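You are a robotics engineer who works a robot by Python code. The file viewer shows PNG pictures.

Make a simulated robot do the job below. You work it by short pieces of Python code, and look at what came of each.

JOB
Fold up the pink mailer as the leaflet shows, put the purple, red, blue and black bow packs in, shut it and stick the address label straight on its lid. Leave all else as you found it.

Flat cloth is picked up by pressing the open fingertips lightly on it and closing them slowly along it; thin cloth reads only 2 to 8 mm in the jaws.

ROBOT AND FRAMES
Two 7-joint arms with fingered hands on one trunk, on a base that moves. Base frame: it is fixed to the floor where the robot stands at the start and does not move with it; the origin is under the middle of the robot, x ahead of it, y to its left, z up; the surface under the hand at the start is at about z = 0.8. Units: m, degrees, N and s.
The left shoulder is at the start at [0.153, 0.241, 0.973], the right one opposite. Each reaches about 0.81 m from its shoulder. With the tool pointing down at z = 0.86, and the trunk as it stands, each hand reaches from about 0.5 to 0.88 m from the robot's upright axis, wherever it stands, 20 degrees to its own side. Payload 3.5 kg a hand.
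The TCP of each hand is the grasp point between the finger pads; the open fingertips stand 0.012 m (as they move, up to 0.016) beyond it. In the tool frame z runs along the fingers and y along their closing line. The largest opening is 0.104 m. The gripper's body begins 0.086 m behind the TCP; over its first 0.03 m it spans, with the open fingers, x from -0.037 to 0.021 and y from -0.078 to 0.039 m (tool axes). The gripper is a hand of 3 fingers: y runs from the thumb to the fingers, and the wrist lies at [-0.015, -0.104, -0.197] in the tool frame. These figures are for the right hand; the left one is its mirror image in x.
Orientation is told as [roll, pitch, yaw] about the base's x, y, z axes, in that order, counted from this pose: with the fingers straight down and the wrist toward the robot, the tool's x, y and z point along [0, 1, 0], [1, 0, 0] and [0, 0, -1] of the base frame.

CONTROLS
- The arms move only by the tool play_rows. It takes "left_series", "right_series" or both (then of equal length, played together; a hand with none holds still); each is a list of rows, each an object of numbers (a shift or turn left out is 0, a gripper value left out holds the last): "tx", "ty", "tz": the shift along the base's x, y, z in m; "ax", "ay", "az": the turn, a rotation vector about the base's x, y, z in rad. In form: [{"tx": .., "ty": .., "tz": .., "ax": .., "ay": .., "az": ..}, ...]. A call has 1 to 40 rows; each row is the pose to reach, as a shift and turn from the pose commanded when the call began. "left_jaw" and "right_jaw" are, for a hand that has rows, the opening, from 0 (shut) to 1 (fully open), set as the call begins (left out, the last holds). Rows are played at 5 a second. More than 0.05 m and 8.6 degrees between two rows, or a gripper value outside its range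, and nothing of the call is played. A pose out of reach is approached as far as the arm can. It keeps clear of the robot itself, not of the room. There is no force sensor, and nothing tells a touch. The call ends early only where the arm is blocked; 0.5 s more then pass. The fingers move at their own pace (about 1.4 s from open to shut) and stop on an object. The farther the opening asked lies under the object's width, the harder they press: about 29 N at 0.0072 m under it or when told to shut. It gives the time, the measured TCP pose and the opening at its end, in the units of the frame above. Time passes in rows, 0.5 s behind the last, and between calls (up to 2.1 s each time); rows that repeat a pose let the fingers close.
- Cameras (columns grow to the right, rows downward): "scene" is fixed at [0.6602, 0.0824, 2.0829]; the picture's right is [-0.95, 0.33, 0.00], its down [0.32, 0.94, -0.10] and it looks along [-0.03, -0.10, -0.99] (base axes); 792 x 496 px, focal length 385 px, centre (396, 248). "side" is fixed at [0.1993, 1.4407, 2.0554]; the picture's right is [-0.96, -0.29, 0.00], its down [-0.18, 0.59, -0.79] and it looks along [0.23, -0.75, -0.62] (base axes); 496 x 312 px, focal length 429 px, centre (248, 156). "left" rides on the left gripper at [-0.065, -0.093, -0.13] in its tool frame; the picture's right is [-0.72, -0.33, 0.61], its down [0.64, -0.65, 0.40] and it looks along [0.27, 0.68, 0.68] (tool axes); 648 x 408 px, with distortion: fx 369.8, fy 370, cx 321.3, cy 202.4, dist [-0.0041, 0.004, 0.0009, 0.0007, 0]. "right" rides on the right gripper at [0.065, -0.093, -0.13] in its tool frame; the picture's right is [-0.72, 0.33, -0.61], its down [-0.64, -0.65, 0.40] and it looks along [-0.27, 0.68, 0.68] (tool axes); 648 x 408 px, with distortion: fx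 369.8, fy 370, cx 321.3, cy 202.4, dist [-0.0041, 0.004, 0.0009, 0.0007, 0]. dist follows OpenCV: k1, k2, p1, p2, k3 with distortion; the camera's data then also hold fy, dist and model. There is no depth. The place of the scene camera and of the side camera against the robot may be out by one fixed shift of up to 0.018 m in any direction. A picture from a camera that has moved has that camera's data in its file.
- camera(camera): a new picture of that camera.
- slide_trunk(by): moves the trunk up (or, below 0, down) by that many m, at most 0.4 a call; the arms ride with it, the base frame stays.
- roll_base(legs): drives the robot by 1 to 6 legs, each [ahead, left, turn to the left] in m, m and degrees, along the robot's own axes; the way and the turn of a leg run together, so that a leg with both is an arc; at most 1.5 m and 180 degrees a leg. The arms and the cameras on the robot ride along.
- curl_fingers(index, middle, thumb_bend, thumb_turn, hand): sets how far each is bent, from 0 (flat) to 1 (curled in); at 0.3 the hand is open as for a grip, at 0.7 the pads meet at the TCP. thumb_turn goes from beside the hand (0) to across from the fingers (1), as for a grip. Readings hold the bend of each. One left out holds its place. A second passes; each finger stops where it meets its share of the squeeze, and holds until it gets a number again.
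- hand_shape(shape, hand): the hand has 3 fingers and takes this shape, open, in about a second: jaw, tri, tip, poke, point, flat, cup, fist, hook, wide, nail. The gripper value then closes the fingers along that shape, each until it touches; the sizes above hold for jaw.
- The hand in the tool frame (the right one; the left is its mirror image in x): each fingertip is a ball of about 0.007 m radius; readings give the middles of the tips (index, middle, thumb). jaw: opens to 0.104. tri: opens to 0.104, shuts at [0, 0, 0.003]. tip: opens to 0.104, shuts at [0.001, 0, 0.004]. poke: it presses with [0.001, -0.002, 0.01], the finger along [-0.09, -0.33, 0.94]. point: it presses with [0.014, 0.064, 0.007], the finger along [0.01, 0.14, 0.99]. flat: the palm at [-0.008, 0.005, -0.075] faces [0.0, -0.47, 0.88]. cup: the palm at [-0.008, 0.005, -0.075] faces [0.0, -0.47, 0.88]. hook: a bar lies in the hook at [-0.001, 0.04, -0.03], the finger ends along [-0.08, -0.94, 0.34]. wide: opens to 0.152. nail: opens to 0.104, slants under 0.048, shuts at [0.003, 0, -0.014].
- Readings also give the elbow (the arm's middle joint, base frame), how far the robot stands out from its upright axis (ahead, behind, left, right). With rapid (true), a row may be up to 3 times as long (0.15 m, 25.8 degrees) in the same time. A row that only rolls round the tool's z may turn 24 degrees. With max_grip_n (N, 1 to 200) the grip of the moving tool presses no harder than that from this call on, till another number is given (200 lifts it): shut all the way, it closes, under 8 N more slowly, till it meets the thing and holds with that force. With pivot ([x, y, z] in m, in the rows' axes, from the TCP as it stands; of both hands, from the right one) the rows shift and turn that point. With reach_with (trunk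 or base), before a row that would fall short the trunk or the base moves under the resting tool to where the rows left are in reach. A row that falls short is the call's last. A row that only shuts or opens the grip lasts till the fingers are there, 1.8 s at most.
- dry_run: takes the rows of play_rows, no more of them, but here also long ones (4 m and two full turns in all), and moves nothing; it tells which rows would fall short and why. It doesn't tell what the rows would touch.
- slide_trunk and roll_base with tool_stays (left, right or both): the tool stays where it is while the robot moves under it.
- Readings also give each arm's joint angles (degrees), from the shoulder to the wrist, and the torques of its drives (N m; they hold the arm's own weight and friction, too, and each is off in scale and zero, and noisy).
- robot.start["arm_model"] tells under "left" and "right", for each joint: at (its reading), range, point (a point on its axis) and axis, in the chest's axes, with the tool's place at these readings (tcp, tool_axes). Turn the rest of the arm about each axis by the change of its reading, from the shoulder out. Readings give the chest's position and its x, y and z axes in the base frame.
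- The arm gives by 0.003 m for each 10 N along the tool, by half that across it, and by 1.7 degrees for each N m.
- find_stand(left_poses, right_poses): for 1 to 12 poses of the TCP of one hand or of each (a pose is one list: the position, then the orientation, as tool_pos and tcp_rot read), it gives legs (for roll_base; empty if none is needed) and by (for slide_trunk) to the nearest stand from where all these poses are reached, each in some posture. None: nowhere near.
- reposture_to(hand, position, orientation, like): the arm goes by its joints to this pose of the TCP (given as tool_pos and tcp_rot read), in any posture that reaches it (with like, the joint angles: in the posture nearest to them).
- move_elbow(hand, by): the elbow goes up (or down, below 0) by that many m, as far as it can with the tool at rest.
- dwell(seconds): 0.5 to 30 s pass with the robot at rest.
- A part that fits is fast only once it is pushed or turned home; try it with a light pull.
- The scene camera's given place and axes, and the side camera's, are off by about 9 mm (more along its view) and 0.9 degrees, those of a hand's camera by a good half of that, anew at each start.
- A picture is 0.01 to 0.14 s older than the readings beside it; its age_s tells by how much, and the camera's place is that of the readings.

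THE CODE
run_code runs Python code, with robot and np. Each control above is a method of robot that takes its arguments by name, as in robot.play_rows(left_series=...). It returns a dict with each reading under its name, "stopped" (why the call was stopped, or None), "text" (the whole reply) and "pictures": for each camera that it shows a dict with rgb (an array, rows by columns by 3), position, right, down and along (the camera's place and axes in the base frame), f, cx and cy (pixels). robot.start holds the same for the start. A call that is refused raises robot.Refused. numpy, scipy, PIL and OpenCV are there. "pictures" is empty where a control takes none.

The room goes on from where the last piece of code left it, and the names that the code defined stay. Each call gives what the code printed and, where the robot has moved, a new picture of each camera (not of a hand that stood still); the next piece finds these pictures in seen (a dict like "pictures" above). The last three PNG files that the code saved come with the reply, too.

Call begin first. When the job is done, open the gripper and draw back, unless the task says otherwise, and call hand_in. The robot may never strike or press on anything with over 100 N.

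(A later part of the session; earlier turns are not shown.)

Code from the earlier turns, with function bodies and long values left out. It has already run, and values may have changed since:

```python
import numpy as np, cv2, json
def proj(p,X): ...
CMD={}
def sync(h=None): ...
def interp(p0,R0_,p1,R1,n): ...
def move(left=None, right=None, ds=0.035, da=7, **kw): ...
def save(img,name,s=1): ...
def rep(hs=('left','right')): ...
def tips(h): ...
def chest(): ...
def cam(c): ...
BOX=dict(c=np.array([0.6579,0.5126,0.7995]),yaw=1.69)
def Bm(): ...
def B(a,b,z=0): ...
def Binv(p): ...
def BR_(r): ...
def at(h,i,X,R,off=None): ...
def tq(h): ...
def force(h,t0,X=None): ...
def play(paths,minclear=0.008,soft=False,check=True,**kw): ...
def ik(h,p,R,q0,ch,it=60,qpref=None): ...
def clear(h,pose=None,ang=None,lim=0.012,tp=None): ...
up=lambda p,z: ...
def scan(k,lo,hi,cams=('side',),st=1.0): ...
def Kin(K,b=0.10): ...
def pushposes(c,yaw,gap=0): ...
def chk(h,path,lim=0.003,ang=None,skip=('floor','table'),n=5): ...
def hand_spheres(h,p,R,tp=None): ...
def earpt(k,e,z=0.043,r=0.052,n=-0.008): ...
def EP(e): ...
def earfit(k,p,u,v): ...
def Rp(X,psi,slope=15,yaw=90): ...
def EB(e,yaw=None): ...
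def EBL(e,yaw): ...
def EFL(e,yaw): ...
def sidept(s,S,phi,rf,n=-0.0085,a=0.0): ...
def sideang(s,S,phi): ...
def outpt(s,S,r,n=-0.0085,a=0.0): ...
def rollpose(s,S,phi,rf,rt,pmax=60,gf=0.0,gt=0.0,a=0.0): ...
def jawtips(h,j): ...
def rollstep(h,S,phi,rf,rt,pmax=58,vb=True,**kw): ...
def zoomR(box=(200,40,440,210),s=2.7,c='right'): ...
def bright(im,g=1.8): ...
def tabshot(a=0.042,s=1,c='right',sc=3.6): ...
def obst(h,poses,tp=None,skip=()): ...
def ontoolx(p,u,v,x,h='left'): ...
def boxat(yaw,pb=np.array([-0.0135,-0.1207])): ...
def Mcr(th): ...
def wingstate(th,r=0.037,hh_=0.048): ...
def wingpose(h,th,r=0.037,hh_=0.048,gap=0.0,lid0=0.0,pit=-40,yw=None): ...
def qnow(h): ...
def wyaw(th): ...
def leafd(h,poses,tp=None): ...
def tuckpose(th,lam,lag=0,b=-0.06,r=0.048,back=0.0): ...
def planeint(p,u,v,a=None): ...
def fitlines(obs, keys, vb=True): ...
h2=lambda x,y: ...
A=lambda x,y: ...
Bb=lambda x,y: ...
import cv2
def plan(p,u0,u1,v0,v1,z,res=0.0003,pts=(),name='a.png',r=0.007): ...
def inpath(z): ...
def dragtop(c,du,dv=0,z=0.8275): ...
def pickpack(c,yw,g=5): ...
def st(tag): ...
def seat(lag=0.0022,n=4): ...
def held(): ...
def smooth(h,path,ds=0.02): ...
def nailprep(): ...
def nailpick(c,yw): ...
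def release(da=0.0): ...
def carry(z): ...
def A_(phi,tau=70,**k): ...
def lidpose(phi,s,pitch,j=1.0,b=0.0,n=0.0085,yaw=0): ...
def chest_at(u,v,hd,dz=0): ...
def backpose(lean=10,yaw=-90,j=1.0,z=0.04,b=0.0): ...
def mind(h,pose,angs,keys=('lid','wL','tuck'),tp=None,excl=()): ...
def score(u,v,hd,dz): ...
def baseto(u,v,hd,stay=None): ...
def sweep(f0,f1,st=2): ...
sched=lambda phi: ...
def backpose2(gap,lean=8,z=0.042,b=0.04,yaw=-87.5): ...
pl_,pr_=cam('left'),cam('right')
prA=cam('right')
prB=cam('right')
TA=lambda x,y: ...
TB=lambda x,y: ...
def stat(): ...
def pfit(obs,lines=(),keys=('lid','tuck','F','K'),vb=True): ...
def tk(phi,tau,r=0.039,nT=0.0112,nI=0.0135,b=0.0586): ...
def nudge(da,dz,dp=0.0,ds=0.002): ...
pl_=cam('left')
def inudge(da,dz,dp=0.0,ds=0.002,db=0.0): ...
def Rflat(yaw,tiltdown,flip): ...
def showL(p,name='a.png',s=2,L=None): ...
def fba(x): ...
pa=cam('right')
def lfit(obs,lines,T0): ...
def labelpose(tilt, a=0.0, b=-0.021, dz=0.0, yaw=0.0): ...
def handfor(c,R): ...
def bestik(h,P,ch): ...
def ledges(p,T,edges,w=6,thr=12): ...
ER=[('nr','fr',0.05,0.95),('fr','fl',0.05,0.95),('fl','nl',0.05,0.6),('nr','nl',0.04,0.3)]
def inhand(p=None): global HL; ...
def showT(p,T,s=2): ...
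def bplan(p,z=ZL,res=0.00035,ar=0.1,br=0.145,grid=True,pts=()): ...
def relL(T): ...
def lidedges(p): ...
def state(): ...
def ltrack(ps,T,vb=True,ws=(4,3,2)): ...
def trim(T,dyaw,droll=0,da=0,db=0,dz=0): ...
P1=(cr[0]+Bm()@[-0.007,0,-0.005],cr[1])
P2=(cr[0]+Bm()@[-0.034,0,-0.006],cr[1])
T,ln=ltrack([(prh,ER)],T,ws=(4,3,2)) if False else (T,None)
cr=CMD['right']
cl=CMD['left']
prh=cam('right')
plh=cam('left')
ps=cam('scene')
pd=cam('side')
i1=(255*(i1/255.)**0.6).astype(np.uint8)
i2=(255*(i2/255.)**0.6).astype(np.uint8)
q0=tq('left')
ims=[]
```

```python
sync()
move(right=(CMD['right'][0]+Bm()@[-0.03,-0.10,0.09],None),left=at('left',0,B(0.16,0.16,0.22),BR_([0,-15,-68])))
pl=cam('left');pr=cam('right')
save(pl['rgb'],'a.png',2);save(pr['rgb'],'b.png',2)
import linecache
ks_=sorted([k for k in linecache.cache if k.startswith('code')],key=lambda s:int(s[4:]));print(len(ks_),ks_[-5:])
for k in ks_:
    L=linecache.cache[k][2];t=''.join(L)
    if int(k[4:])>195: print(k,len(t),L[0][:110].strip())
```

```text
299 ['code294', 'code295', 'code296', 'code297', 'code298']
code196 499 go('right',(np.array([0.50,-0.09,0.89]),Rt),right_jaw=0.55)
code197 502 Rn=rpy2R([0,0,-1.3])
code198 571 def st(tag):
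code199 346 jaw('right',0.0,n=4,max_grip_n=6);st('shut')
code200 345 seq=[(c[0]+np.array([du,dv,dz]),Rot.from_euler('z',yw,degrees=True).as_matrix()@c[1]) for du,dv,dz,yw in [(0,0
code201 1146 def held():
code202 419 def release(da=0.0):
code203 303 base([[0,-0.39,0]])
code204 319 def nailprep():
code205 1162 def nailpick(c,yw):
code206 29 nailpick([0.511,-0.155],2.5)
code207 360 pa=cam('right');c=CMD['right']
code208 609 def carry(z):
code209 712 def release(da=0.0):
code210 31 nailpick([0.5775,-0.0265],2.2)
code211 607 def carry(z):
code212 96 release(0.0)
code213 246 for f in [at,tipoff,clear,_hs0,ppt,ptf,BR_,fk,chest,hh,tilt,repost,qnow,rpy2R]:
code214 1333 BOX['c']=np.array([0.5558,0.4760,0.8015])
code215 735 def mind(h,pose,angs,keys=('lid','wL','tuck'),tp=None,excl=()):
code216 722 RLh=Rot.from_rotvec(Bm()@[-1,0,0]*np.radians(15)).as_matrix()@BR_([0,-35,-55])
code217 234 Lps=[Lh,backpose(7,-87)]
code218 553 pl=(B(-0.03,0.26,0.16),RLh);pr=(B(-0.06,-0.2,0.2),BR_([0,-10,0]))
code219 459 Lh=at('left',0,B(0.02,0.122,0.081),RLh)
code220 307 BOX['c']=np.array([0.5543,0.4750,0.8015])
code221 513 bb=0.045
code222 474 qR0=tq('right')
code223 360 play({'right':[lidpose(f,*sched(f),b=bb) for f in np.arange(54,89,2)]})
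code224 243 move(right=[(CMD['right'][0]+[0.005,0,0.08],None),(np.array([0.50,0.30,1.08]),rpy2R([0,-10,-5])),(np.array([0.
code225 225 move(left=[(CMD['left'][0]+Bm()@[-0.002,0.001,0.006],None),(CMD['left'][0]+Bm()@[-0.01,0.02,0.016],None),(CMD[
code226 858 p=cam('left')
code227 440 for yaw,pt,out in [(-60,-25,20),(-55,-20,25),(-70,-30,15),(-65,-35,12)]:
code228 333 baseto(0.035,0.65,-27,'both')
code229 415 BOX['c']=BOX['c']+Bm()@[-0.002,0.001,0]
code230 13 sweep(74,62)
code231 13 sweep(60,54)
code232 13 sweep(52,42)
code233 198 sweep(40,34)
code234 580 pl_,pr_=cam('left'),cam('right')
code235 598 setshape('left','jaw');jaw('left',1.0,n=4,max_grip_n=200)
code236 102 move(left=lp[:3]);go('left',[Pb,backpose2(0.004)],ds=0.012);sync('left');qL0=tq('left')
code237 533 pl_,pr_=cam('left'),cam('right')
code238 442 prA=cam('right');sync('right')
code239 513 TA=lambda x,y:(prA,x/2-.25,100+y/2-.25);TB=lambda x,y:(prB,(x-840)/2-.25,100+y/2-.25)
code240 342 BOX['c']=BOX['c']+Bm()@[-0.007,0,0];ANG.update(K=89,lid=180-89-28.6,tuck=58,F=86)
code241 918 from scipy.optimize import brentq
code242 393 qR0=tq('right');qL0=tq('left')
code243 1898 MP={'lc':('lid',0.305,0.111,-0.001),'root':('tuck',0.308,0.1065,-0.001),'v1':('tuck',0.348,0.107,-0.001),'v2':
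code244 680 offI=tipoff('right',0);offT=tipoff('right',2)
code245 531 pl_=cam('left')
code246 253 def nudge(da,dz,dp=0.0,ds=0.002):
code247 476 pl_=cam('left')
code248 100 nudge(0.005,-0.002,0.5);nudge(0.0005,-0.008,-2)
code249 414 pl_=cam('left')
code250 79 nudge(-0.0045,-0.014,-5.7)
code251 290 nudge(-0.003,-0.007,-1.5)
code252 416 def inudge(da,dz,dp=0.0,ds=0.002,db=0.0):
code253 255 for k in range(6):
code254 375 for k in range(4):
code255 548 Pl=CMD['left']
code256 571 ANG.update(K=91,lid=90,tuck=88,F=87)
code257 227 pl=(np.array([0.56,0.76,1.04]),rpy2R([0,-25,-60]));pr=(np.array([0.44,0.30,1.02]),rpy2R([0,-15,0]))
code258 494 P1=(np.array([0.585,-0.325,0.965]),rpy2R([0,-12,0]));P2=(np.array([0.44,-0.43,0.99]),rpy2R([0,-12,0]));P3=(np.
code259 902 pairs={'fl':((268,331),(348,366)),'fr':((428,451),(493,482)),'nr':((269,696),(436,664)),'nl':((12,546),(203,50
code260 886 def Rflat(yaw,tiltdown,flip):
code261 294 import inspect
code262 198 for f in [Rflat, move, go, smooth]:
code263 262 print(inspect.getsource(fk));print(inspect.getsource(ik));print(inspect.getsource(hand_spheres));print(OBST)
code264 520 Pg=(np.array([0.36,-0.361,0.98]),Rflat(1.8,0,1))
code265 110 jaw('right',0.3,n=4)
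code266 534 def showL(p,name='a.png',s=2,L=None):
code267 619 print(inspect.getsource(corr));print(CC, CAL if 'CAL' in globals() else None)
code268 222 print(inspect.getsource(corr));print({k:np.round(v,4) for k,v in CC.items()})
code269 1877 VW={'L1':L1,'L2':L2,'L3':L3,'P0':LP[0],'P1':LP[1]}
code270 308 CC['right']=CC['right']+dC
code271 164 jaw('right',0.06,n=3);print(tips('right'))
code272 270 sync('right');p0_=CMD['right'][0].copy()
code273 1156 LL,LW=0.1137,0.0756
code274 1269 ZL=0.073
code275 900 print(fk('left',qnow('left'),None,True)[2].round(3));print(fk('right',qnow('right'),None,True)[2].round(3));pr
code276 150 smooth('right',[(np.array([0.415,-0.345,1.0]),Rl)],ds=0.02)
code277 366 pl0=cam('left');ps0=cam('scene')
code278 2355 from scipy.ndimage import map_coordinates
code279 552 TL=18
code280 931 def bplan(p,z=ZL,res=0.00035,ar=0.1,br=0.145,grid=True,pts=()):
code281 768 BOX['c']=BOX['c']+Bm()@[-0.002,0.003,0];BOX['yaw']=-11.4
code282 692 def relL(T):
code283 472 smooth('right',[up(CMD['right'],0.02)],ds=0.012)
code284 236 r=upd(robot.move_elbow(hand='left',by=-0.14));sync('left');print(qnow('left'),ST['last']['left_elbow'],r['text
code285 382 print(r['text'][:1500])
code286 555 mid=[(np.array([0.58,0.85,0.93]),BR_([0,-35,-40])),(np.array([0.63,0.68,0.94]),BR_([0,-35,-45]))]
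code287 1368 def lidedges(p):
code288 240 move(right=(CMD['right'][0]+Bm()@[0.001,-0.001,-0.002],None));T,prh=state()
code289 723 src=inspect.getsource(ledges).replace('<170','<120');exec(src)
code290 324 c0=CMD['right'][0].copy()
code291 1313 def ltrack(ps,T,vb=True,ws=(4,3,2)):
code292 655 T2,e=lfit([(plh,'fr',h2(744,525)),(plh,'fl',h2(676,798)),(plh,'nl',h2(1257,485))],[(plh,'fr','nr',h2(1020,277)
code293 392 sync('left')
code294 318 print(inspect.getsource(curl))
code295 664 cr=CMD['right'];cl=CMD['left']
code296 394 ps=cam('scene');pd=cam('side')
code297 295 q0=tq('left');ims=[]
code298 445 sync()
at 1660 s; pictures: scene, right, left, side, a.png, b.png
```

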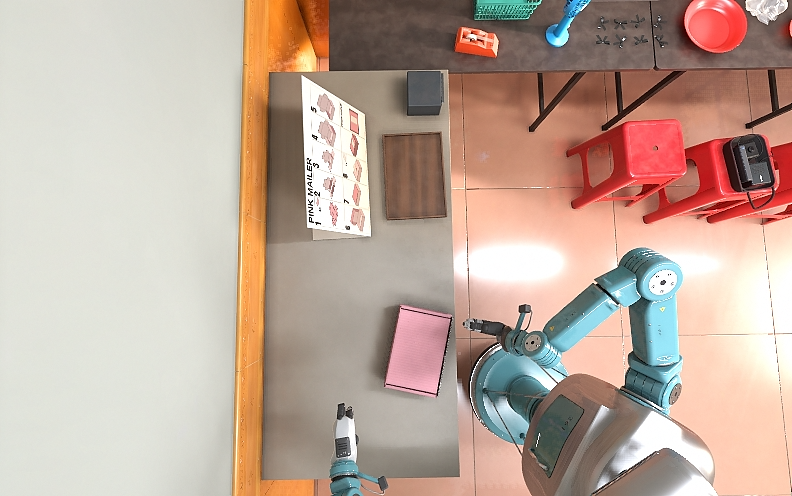

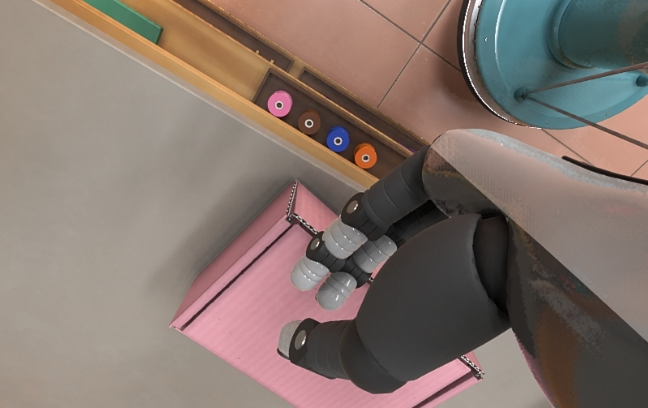

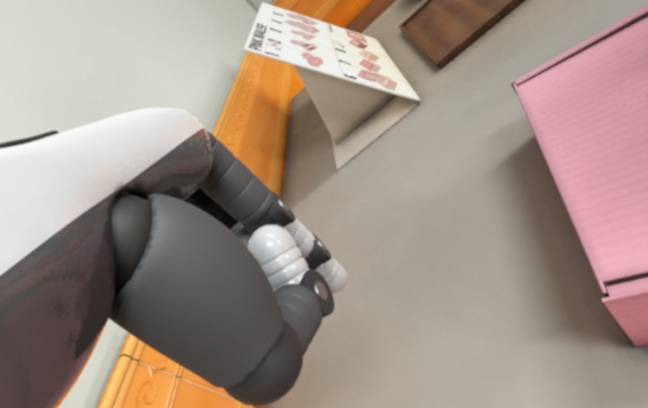

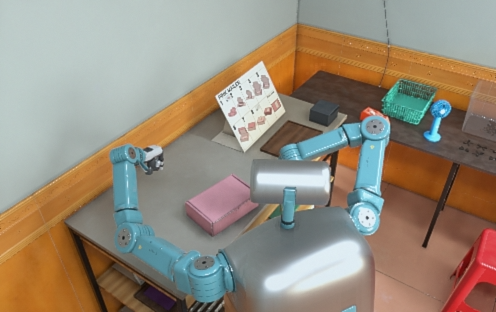

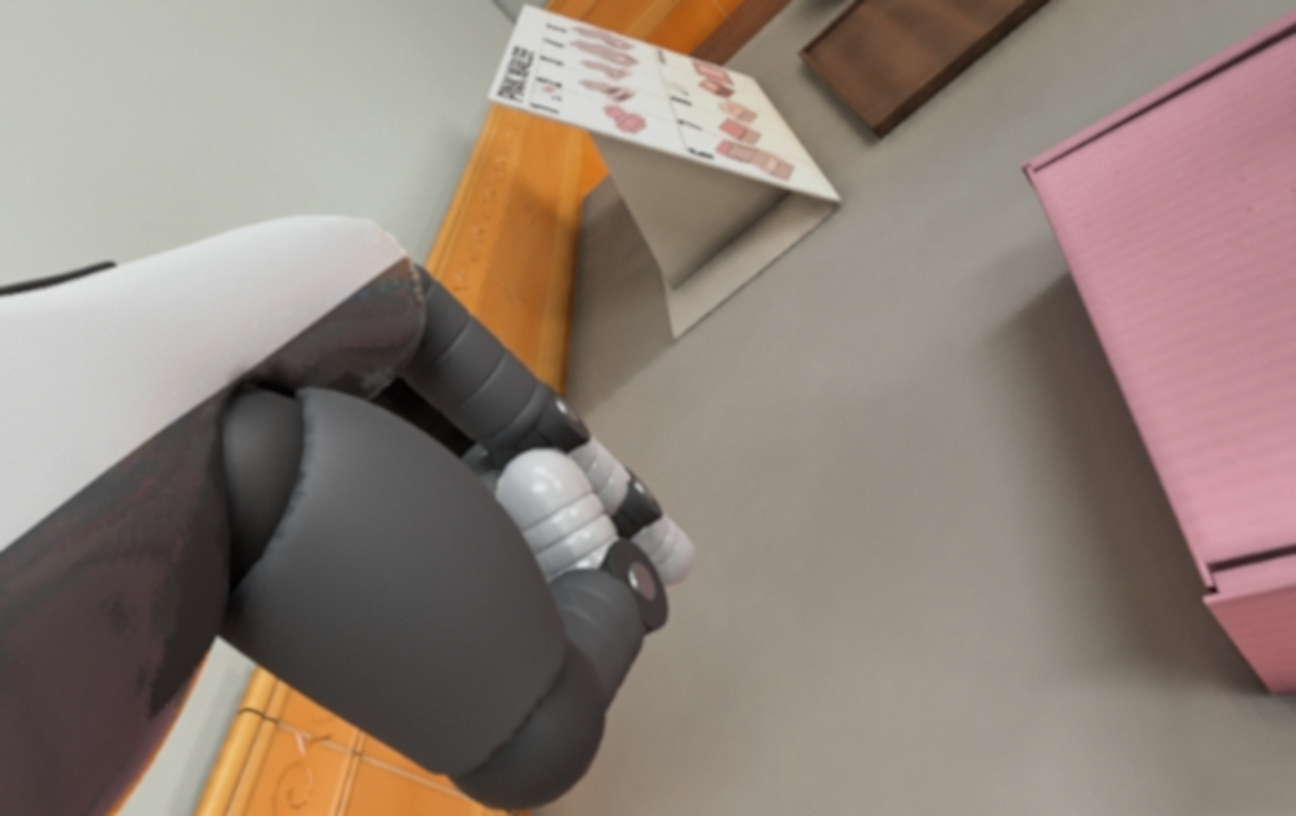

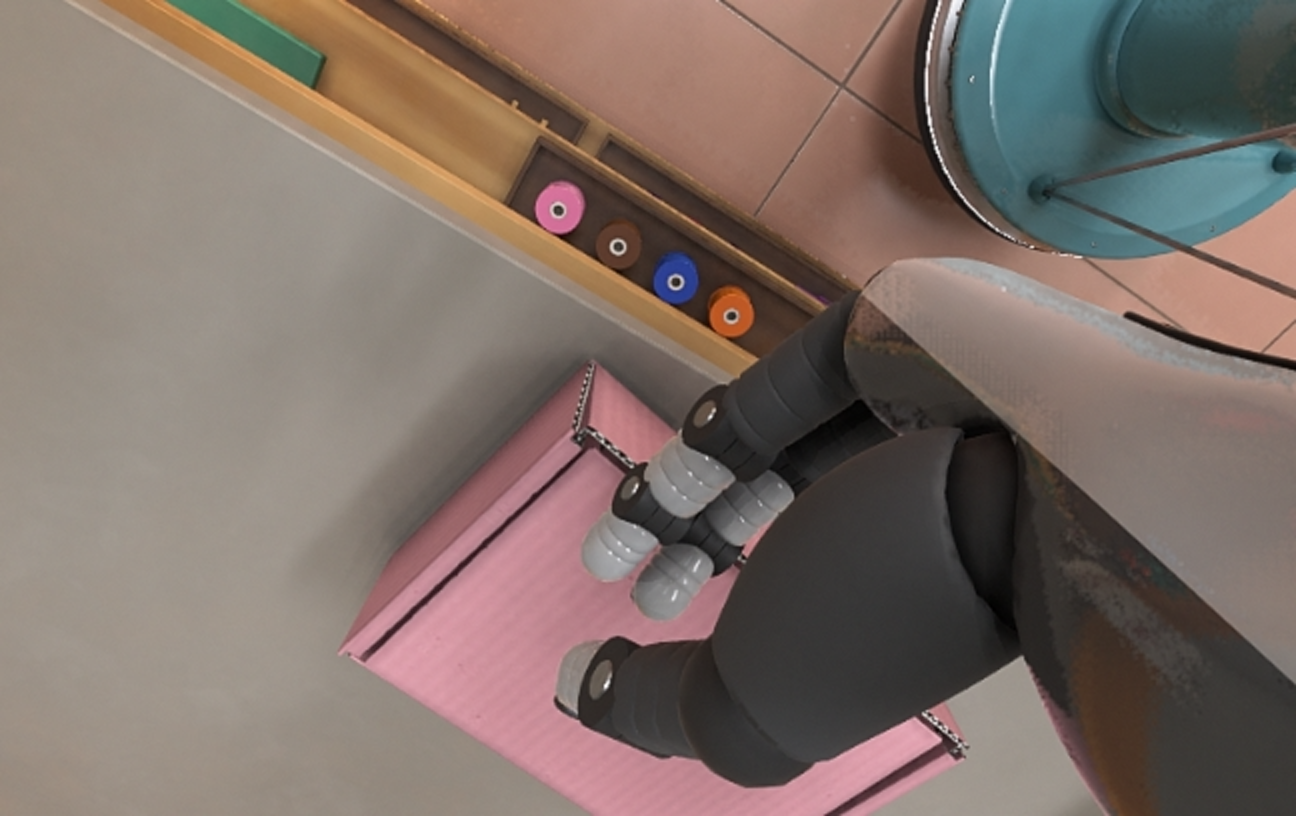

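```python
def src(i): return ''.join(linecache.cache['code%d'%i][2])
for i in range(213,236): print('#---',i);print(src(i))
```

```text
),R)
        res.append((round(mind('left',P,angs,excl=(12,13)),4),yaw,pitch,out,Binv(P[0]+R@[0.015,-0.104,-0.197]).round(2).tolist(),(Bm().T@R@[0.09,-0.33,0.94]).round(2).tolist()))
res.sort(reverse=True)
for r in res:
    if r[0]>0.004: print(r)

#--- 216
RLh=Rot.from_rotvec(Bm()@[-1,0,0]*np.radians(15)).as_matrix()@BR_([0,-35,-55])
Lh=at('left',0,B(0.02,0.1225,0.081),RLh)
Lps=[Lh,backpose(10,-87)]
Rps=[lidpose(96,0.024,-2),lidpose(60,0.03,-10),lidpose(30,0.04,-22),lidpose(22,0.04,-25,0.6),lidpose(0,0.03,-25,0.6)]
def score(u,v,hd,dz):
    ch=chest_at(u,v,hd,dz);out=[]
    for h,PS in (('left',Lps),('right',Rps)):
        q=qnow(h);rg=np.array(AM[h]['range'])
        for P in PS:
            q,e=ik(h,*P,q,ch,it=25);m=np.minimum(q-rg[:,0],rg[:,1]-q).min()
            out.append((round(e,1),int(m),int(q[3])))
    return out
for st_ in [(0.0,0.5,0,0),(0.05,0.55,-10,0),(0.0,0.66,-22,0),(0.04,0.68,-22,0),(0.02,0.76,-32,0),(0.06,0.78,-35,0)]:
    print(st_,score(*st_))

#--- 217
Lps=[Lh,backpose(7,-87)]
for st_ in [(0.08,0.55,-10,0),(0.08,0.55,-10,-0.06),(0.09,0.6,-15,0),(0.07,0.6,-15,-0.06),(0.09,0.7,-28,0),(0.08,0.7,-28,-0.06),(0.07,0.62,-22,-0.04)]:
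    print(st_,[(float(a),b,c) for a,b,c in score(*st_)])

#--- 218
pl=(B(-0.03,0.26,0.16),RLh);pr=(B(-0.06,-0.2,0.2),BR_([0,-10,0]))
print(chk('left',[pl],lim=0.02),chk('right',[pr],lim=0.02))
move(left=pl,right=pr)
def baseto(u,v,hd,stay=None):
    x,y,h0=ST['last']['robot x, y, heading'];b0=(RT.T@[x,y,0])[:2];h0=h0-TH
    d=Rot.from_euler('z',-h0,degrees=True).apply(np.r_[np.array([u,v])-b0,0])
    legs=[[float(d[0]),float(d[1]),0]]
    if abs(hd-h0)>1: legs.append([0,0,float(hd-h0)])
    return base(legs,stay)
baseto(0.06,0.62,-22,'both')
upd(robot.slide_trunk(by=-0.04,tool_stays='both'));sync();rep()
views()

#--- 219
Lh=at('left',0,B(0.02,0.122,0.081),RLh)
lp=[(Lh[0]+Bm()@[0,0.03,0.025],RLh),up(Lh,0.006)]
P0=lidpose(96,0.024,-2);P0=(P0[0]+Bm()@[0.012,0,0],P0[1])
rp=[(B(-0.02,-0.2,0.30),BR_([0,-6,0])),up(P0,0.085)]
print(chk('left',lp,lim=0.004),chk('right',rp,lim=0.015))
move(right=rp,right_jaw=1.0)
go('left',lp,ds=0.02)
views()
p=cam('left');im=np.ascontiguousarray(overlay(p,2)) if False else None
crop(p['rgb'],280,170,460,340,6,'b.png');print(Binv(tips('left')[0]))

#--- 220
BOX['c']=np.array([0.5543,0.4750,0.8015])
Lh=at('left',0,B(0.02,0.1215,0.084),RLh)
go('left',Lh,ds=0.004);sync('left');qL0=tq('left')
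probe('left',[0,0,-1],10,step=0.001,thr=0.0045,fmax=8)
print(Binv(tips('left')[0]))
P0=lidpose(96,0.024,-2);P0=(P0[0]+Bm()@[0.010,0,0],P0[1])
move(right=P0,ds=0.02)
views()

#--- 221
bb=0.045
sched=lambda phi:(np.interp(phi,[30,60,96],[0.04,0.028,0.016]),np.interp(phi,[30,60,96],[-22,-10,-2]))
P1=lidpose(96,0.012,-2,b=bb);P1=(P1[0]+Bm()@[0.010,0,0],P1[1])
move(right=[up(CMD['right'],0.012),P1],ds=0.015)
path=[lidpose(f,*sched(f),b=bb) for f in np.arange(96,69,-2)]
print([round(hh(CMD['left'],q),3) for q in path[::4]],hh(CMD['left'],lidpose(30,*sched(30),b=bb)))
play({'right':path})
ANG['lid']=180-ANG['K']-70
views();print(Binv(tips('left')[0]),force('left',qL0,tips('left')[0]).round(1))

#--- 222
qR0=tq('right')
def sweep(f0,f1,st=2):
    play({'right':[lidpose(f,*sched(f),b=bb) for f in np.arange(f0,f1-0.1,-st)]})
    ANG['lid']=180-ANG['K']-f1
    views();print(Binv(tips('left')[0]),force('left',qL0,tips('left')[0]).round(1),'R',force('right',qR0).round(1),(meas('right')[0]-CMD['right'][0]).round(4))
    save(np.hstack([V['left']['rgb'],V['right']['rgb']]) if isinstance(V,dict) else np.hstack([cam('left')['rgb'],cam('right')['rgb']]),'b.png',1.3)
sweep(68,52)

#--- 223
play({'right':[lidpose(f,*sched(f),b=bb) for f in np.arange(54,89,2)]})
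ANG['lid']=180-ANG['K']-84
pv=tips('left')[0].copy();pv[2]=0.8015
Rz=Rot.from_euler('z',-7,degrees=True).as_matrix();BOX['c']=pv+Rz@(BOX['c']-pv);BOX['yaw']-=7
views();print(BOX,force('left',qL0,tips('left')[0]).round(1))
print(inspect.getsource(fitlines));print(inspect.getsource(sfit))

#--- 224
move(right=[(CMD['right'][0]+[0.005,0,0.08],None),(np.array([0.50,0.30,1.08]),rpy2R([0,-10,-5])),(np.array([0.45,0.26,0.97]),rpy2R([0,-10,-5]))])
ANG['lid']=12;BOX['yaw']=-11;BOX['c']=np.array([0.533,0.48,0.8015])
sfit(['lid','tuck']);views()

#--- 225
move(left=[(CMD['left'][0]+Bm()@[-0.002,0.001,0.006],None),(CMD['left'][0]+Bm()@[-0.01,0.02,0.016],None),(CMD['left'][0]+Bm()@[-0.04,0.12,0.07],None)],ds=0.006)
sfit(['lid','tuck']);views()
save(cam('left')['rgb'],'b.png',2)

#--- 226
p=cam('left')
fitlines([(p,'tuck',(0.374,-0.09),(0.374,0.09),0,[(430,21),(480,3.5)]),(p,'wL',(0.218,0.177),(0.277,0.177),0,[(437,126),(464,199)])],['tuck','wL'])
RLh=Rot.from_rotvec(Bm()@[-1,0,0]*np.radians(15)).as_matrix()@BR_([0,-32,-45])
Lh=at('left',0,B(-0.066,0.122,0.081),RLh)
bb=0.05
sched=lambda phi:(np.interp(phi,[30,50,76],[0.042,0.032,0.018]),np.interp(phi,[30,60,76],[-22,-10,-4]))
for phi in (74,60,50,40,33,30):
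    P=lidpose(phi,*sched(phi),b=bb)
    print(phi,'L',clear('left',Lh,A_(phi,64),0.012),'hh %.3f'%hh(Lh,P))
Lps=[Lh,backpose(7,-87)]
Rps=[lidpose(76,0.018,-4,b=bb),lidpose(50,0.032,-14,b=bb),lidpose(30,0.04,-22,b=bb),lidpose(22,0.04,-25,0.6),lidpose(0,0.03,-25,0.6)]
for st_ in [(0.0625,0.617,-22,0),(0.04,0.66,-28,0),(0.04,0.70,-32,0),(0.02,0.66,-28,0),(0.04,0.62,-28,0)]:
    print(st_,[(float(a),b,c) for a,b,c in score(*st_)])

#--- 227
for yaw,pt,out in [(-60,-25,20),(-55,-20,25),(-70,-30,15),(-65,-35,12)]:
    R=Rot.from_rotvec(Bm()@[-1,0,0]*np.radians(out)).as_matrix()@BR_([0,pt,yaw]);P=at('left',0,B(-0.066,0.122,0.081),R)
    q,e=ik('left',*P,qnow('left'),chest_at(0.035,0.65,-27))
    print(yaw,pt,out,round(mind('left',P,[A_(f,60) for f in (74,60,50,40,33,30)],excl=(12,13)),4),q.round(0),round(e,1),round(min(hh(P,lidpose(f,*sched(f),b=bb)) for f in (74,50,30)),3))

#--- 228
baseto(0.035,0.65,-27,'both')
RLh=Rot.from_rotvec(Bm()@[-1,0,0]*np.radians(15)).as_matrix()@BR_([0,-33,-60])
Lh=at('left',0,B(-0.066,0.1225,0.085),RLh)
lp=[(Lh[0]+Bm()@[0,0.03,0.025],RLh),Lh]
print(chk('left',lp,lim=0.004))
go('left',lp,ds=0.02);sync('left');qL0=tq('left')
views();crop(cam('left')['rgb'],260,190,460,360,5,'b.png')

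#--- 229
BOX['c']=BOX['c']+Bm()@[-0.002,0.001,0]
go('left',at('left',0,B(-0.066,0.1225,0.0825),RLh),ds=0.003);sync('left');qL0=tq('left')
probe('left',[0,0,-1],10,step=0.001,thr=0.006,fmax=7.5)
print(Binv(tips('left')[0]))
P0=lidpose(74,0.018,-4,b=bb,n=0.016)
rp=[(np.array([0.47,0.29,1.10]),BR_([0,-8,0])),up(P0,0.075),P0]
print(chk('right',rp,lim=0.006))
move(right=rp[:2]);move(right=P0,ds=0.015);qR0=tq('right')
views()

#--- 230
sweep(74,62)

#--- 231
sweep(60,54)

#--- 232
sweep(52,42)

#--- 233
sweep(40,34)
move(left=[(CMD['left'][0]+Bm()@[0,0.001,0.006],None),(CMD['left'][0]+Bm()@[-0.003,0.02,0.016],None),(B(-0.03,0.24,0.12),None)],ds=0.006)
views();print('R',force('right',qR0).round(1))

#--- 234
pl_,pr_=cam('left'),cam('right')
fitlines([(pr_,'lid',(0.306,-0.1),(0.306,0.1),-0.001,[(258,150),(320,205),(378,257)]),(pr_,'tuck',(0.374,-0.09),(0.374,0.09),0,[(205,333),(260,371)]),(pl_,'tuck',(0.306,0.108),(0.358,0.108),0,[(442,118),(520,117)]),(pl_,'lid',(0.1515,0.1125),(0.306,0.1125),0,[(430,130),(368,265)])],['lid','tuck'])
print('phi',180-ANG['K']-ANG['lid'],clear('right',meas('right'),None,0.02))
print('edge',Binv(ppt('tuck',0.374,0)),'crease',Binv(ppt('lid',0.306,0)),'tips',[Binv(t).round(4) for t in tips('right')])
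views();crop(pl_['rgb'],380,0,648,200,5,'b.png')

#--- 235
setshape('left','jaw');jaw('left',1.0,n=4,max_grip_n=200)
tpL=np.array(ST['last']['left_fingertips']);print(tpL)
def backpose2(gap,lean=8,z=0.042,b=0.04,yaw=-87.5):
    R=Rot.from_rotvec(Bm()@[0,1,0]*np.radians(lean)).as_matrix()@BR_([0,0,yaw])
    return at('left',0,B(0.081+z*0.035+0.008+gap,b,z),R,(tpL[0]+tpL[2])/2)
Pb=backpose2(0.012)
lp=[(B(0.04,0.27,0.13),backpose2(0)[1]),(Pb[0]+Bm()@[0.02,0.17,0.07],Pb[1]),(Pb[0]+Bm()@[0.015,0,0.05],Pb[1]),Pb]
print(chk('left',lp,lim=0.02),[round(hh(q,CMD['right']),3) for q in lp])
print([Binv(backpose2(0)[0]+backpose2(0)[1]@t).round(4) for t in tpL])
at 1660 s; pictures: none, as the robot has not moved
```

```python
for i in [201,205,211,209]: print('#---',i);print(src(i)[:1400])
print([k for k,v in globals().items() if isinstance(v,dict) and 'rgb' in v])
save(pa['rgb'],'a.png',1);save(np.hstack([prA['rgb'],prB['rgb']]),'b.png',1.3);save(np.hstack([pl_['rgb'],pr_['rgb']]),'c.png',1.3)
```

```text
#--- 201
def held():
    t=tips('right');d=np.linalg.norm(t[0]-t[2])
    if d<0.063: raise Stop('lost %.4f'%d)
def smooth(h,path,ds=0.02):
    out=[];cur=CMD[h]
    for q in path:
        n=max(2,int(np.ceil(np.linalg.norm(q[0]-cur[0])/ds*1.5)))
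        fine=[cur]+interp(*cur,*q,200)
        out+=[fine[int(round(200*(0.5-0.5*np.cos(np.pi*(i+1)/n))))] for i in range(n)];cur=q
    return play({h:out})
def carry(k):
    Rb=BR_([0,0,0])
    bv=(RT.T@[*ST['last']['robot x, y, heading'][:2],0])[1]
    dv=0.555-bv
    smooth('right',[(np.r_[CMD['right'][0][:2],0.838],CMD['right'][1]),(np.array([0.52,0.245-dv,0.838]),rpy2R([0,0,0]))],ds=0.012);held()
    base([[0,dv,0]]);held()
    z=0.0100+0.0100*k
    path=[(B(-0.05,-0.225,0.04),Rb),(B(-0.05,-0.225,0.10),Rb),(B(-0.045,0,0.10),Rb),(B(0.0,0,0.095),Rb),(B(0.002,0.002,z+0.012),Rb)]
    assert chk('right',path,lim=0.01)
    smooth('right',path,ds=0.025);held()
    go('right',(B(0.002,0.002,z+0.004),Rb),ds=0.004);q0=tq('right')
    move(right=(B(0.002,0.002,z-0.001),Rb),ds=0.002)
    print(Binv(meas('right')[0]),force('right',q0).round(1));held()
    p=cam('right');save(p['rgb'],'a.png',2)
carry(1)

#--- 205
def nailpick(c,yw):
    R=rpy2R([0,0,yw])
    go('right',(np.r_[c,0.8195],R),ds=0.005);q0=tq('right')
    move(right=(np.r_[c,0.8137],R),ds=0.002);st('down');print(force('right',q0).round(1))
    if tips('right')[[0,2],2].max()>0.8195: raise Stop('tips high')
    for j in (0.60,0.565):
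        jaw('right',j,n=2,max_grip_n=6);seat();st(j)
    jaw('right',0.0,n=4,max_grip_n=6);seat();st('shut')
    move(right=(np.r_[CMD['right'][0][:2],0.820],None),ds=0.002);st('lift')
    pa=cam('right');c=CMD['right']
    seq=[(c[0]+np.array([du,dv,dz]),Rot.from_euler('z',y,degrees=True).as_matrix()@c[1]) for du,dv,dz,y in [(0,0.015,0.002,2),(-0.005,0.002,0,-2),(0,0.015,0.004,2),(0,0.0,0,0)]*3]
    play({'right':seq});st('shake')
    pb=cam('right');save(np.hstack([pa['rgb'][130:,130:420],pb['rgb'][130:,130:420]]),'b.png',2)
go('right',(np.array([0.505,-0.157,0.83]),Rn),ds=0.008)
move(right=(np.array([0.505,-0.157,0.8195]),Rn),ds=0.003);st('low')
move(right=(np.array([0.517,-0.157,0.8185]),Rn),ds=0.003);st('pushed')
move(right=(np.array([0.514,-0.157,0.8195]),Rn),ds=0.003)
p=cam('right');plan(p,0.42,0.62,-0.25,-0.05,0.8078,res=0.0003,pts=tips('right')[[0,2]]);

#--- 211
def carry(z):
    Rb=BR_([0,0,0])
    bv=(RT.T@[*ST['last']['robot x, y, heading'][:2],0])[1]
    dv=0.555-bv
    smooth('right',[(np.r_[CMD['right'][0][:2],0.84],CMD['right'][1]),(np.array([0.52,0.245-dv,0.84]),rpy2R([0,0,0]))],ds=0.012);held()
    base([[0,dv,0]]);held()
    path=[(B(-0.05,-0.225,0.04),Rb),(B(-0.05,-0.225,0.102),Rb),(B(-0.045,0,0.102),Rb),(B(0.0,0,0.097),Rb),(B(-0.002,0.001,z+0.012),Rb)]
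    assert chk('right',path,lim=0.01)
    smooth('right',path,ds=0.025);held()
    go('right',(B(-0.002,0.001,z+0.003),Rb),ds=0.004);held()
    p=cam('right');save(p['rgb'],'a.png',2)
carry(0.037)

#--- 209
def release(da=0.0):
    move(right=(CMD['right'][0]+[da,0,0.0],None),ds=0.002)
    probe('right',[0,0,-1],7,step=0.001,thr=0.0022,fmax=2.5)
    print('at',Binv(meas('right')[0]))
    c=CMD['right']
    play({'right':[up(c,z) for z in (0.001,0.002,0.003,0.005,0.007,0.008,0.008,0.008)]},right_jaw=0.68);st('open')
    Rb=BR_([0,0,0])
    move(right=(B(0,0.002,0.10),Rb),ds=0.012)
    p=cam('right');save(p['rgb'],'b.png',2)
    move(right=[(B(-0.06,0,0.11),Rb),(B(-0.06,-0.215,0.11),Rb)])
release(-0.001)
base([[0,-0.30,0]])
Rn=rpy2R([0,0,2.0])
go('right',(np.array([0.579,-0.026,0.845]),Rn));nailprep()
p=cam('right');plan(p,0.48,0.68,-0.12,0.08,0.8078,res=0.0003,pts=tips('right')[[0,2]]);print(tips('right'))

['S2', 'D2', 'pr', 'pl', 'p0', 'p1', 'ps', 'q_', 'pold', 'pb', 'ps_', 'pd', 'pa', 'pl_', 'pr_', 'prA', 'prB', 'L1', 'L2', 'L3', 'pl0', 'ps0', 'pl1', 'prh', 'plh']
at 1660 s; pictures: a.png, b.png, c.png
```

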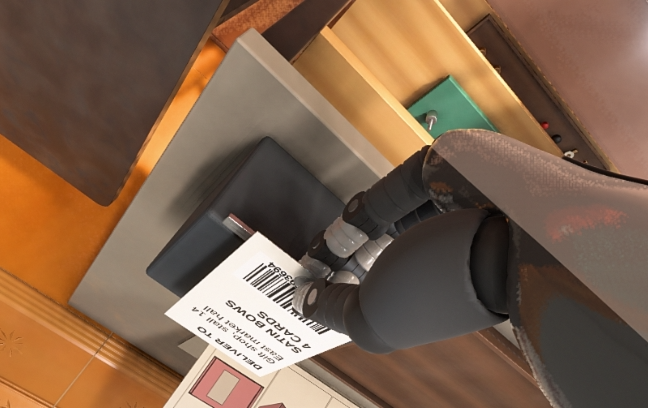

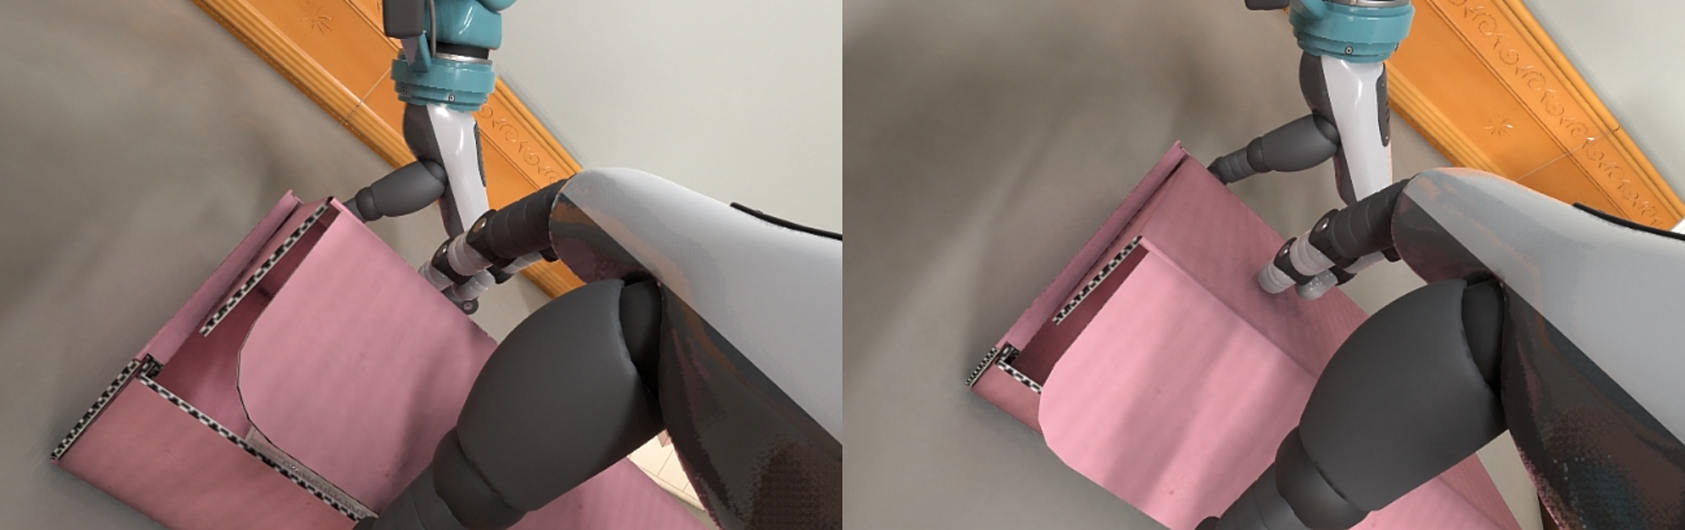

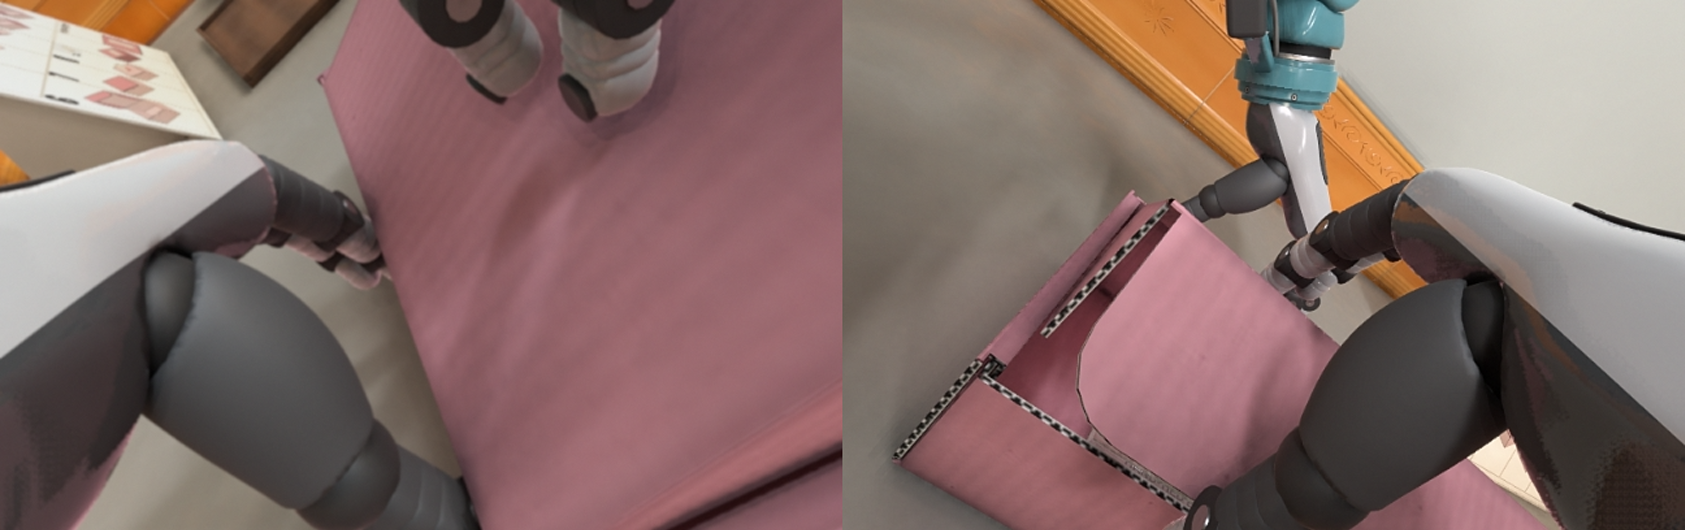

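```python
Rq=Rflat(BOX['yaw'],8,1)
Pa=(B(-0.125,0.055,0.075),Rq);Pb=(B(-0.115,0.02,0.045),Rflat(BOX['yaw']+15,0,1))
way=[(B(-0.13,-0.05,0.14),Rq),Pa]
print(chk('right',way+[Pb],lim=0.015))
for P in (Pa,Pb):
    q,e=ik('right',*P,qnow('right'),chest());print(q.round(0),e)
move(right=way);rep();N1=cam('right');save(N1['rgb'],'a.png',2)
```

```text
right contacts {} | every row is in reach
True
[ 104.    9. -113.  130.   33.  -87.  -67.] 0.007161266903134954
[  82.   33. -107.  132.    5.  -70.  -96.] 0.001743052589751548
left pos [0.7256 0.6071 1.024 ] rpy [  0.1 -15.1 -79.4] gap 0.0001 err [-0.0001  0.0006 -0.0002] aerr [-0.1 -0.1  0. ] 
   q [86.9, 30.4, -35.5, 63.8, 79.1, -76.7, -29.3] elb [0.5227 0.9193 1.0529] bend [0.71, 0.93, 1.0, 1.0]
right pos [0.4222 0.5606 0.8775] rpy [  0.8  81.9 169. ] gap 0.0142 err [-0.0016  0.0014  0.001 ] aerr [-0.1  0.1 -0.4] 
   q [110.0, 5.4, -117.0, 129.8, 35.7, -83.7, -60.9] elb [0.246  0.3597 1.1297] bend [0.71, 0.71, 0.58, 1.0]
at 1661 s; pictures: scene, right, side, a.png
```

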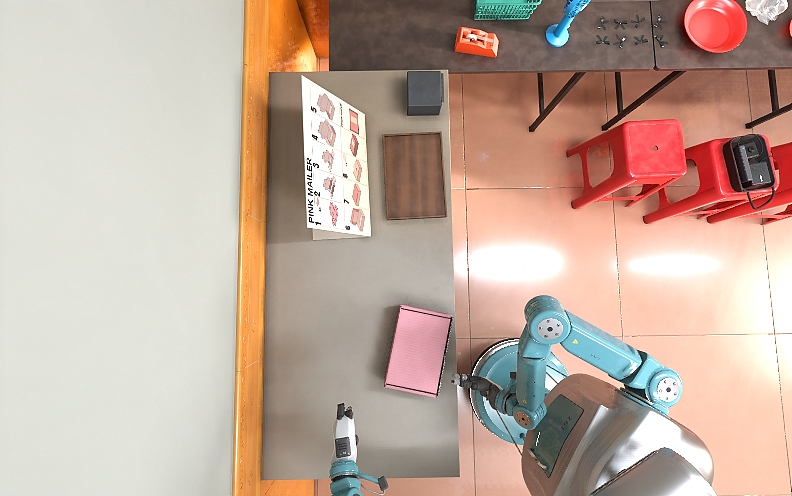

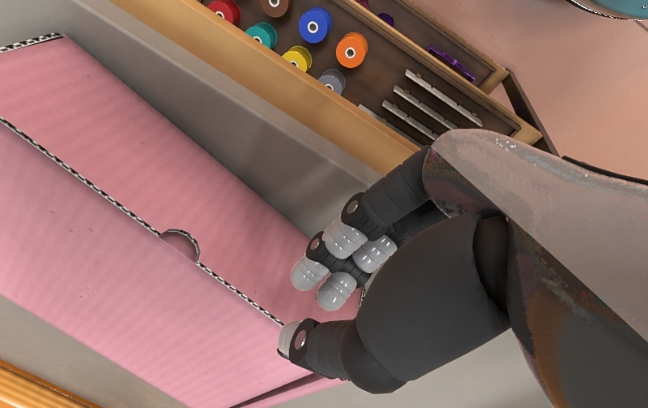

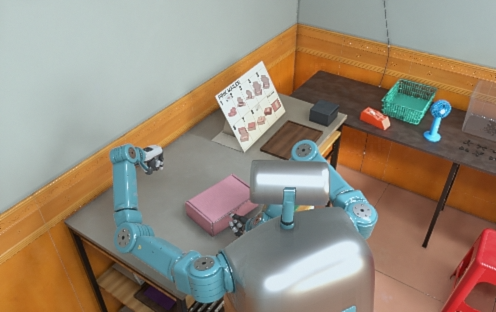

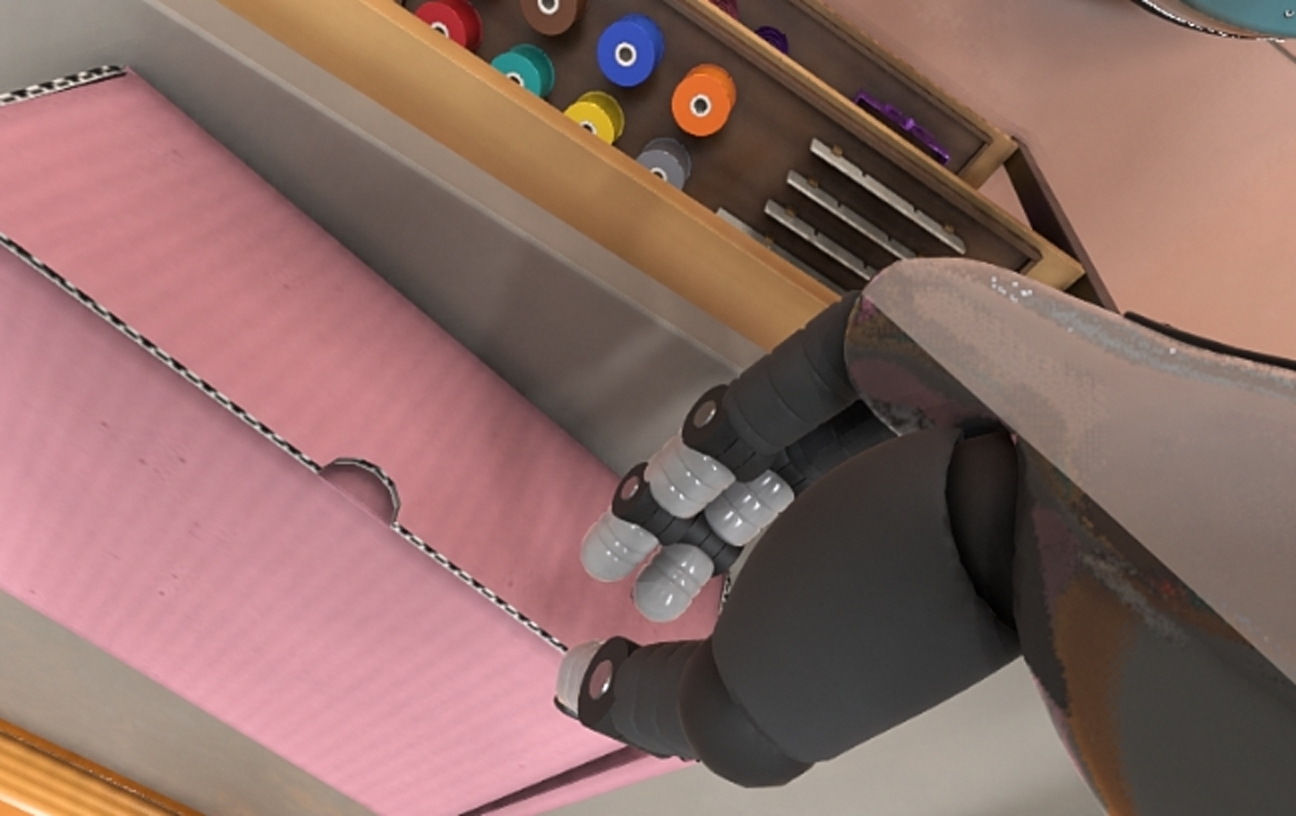

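```python
pts={'notch R outer':[(N1,*h2(319,468))],'notch L outer':[(N1,*h2(397,525))]}
save(np.hstack([bplan(prh,z=0.072,grid=True),bplan(N1,z=0.072,grid=True)]),'a.png')
def fplan(p,a=-0.084,res=0.00015,b0=-0.04,b1=0.04,z0=0.04,z1=0.09):
    z=z1-np.arange(int((z1-z0)/res))*res;b=b1-np.arange(int((b1-b0)/res))*res
    Z,Bb=np.meshgrid(z,b,indexing='ij');X=BOX['c']+np.c_[np.full(Z.size,a),Bb.ravel(),Z.ravel()]@Bm().T
    uv=proj(p,X).astype(np.float32);im=cv2.remap(p['rgb'],uv[:,0].reshape(Z.shape),uv[:,1].reshape(Z.shape),cv2.INTER_CUBIC)
    for zz in np.arange(z0,z1,0.005):
        y=int((z1-zz)/res);cv2.line(im,(0,y),(10,y),(0,255,0),1);cv2.putText(im,'%.3f'%zz,(12,y+4),0,0.35,(0,255,0),1)
    for bb_ in np.arange(b0,b1,0.01):
        x=int((b1-bb_)/res);cv2.line(im,(x,0),(x,10),(0,255,0),1);cv2.putText(im,'%.2f'%bb_,(x-14,22),0,0.35,(0,255,0),1)
    return im
Pb=(B(-0.125,0.045,0.04),Rflat(BOX['yaw']+10,-5,1));print(chk('right',[Pb],lim=0.015))
move(right=Pb,ds=0.02);N2=cam('right');save(N2['rgb'],'c.png',2)
save(np.hstack([fplan(N1),fplan(N2)]),'b.png',1.5)
```

```text
right contacts {(0, 'table-palm'): -11.0} | every row is in reach
True
at 1662 s; pictures: scene, right, side, a.png, c.png, b.png
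```

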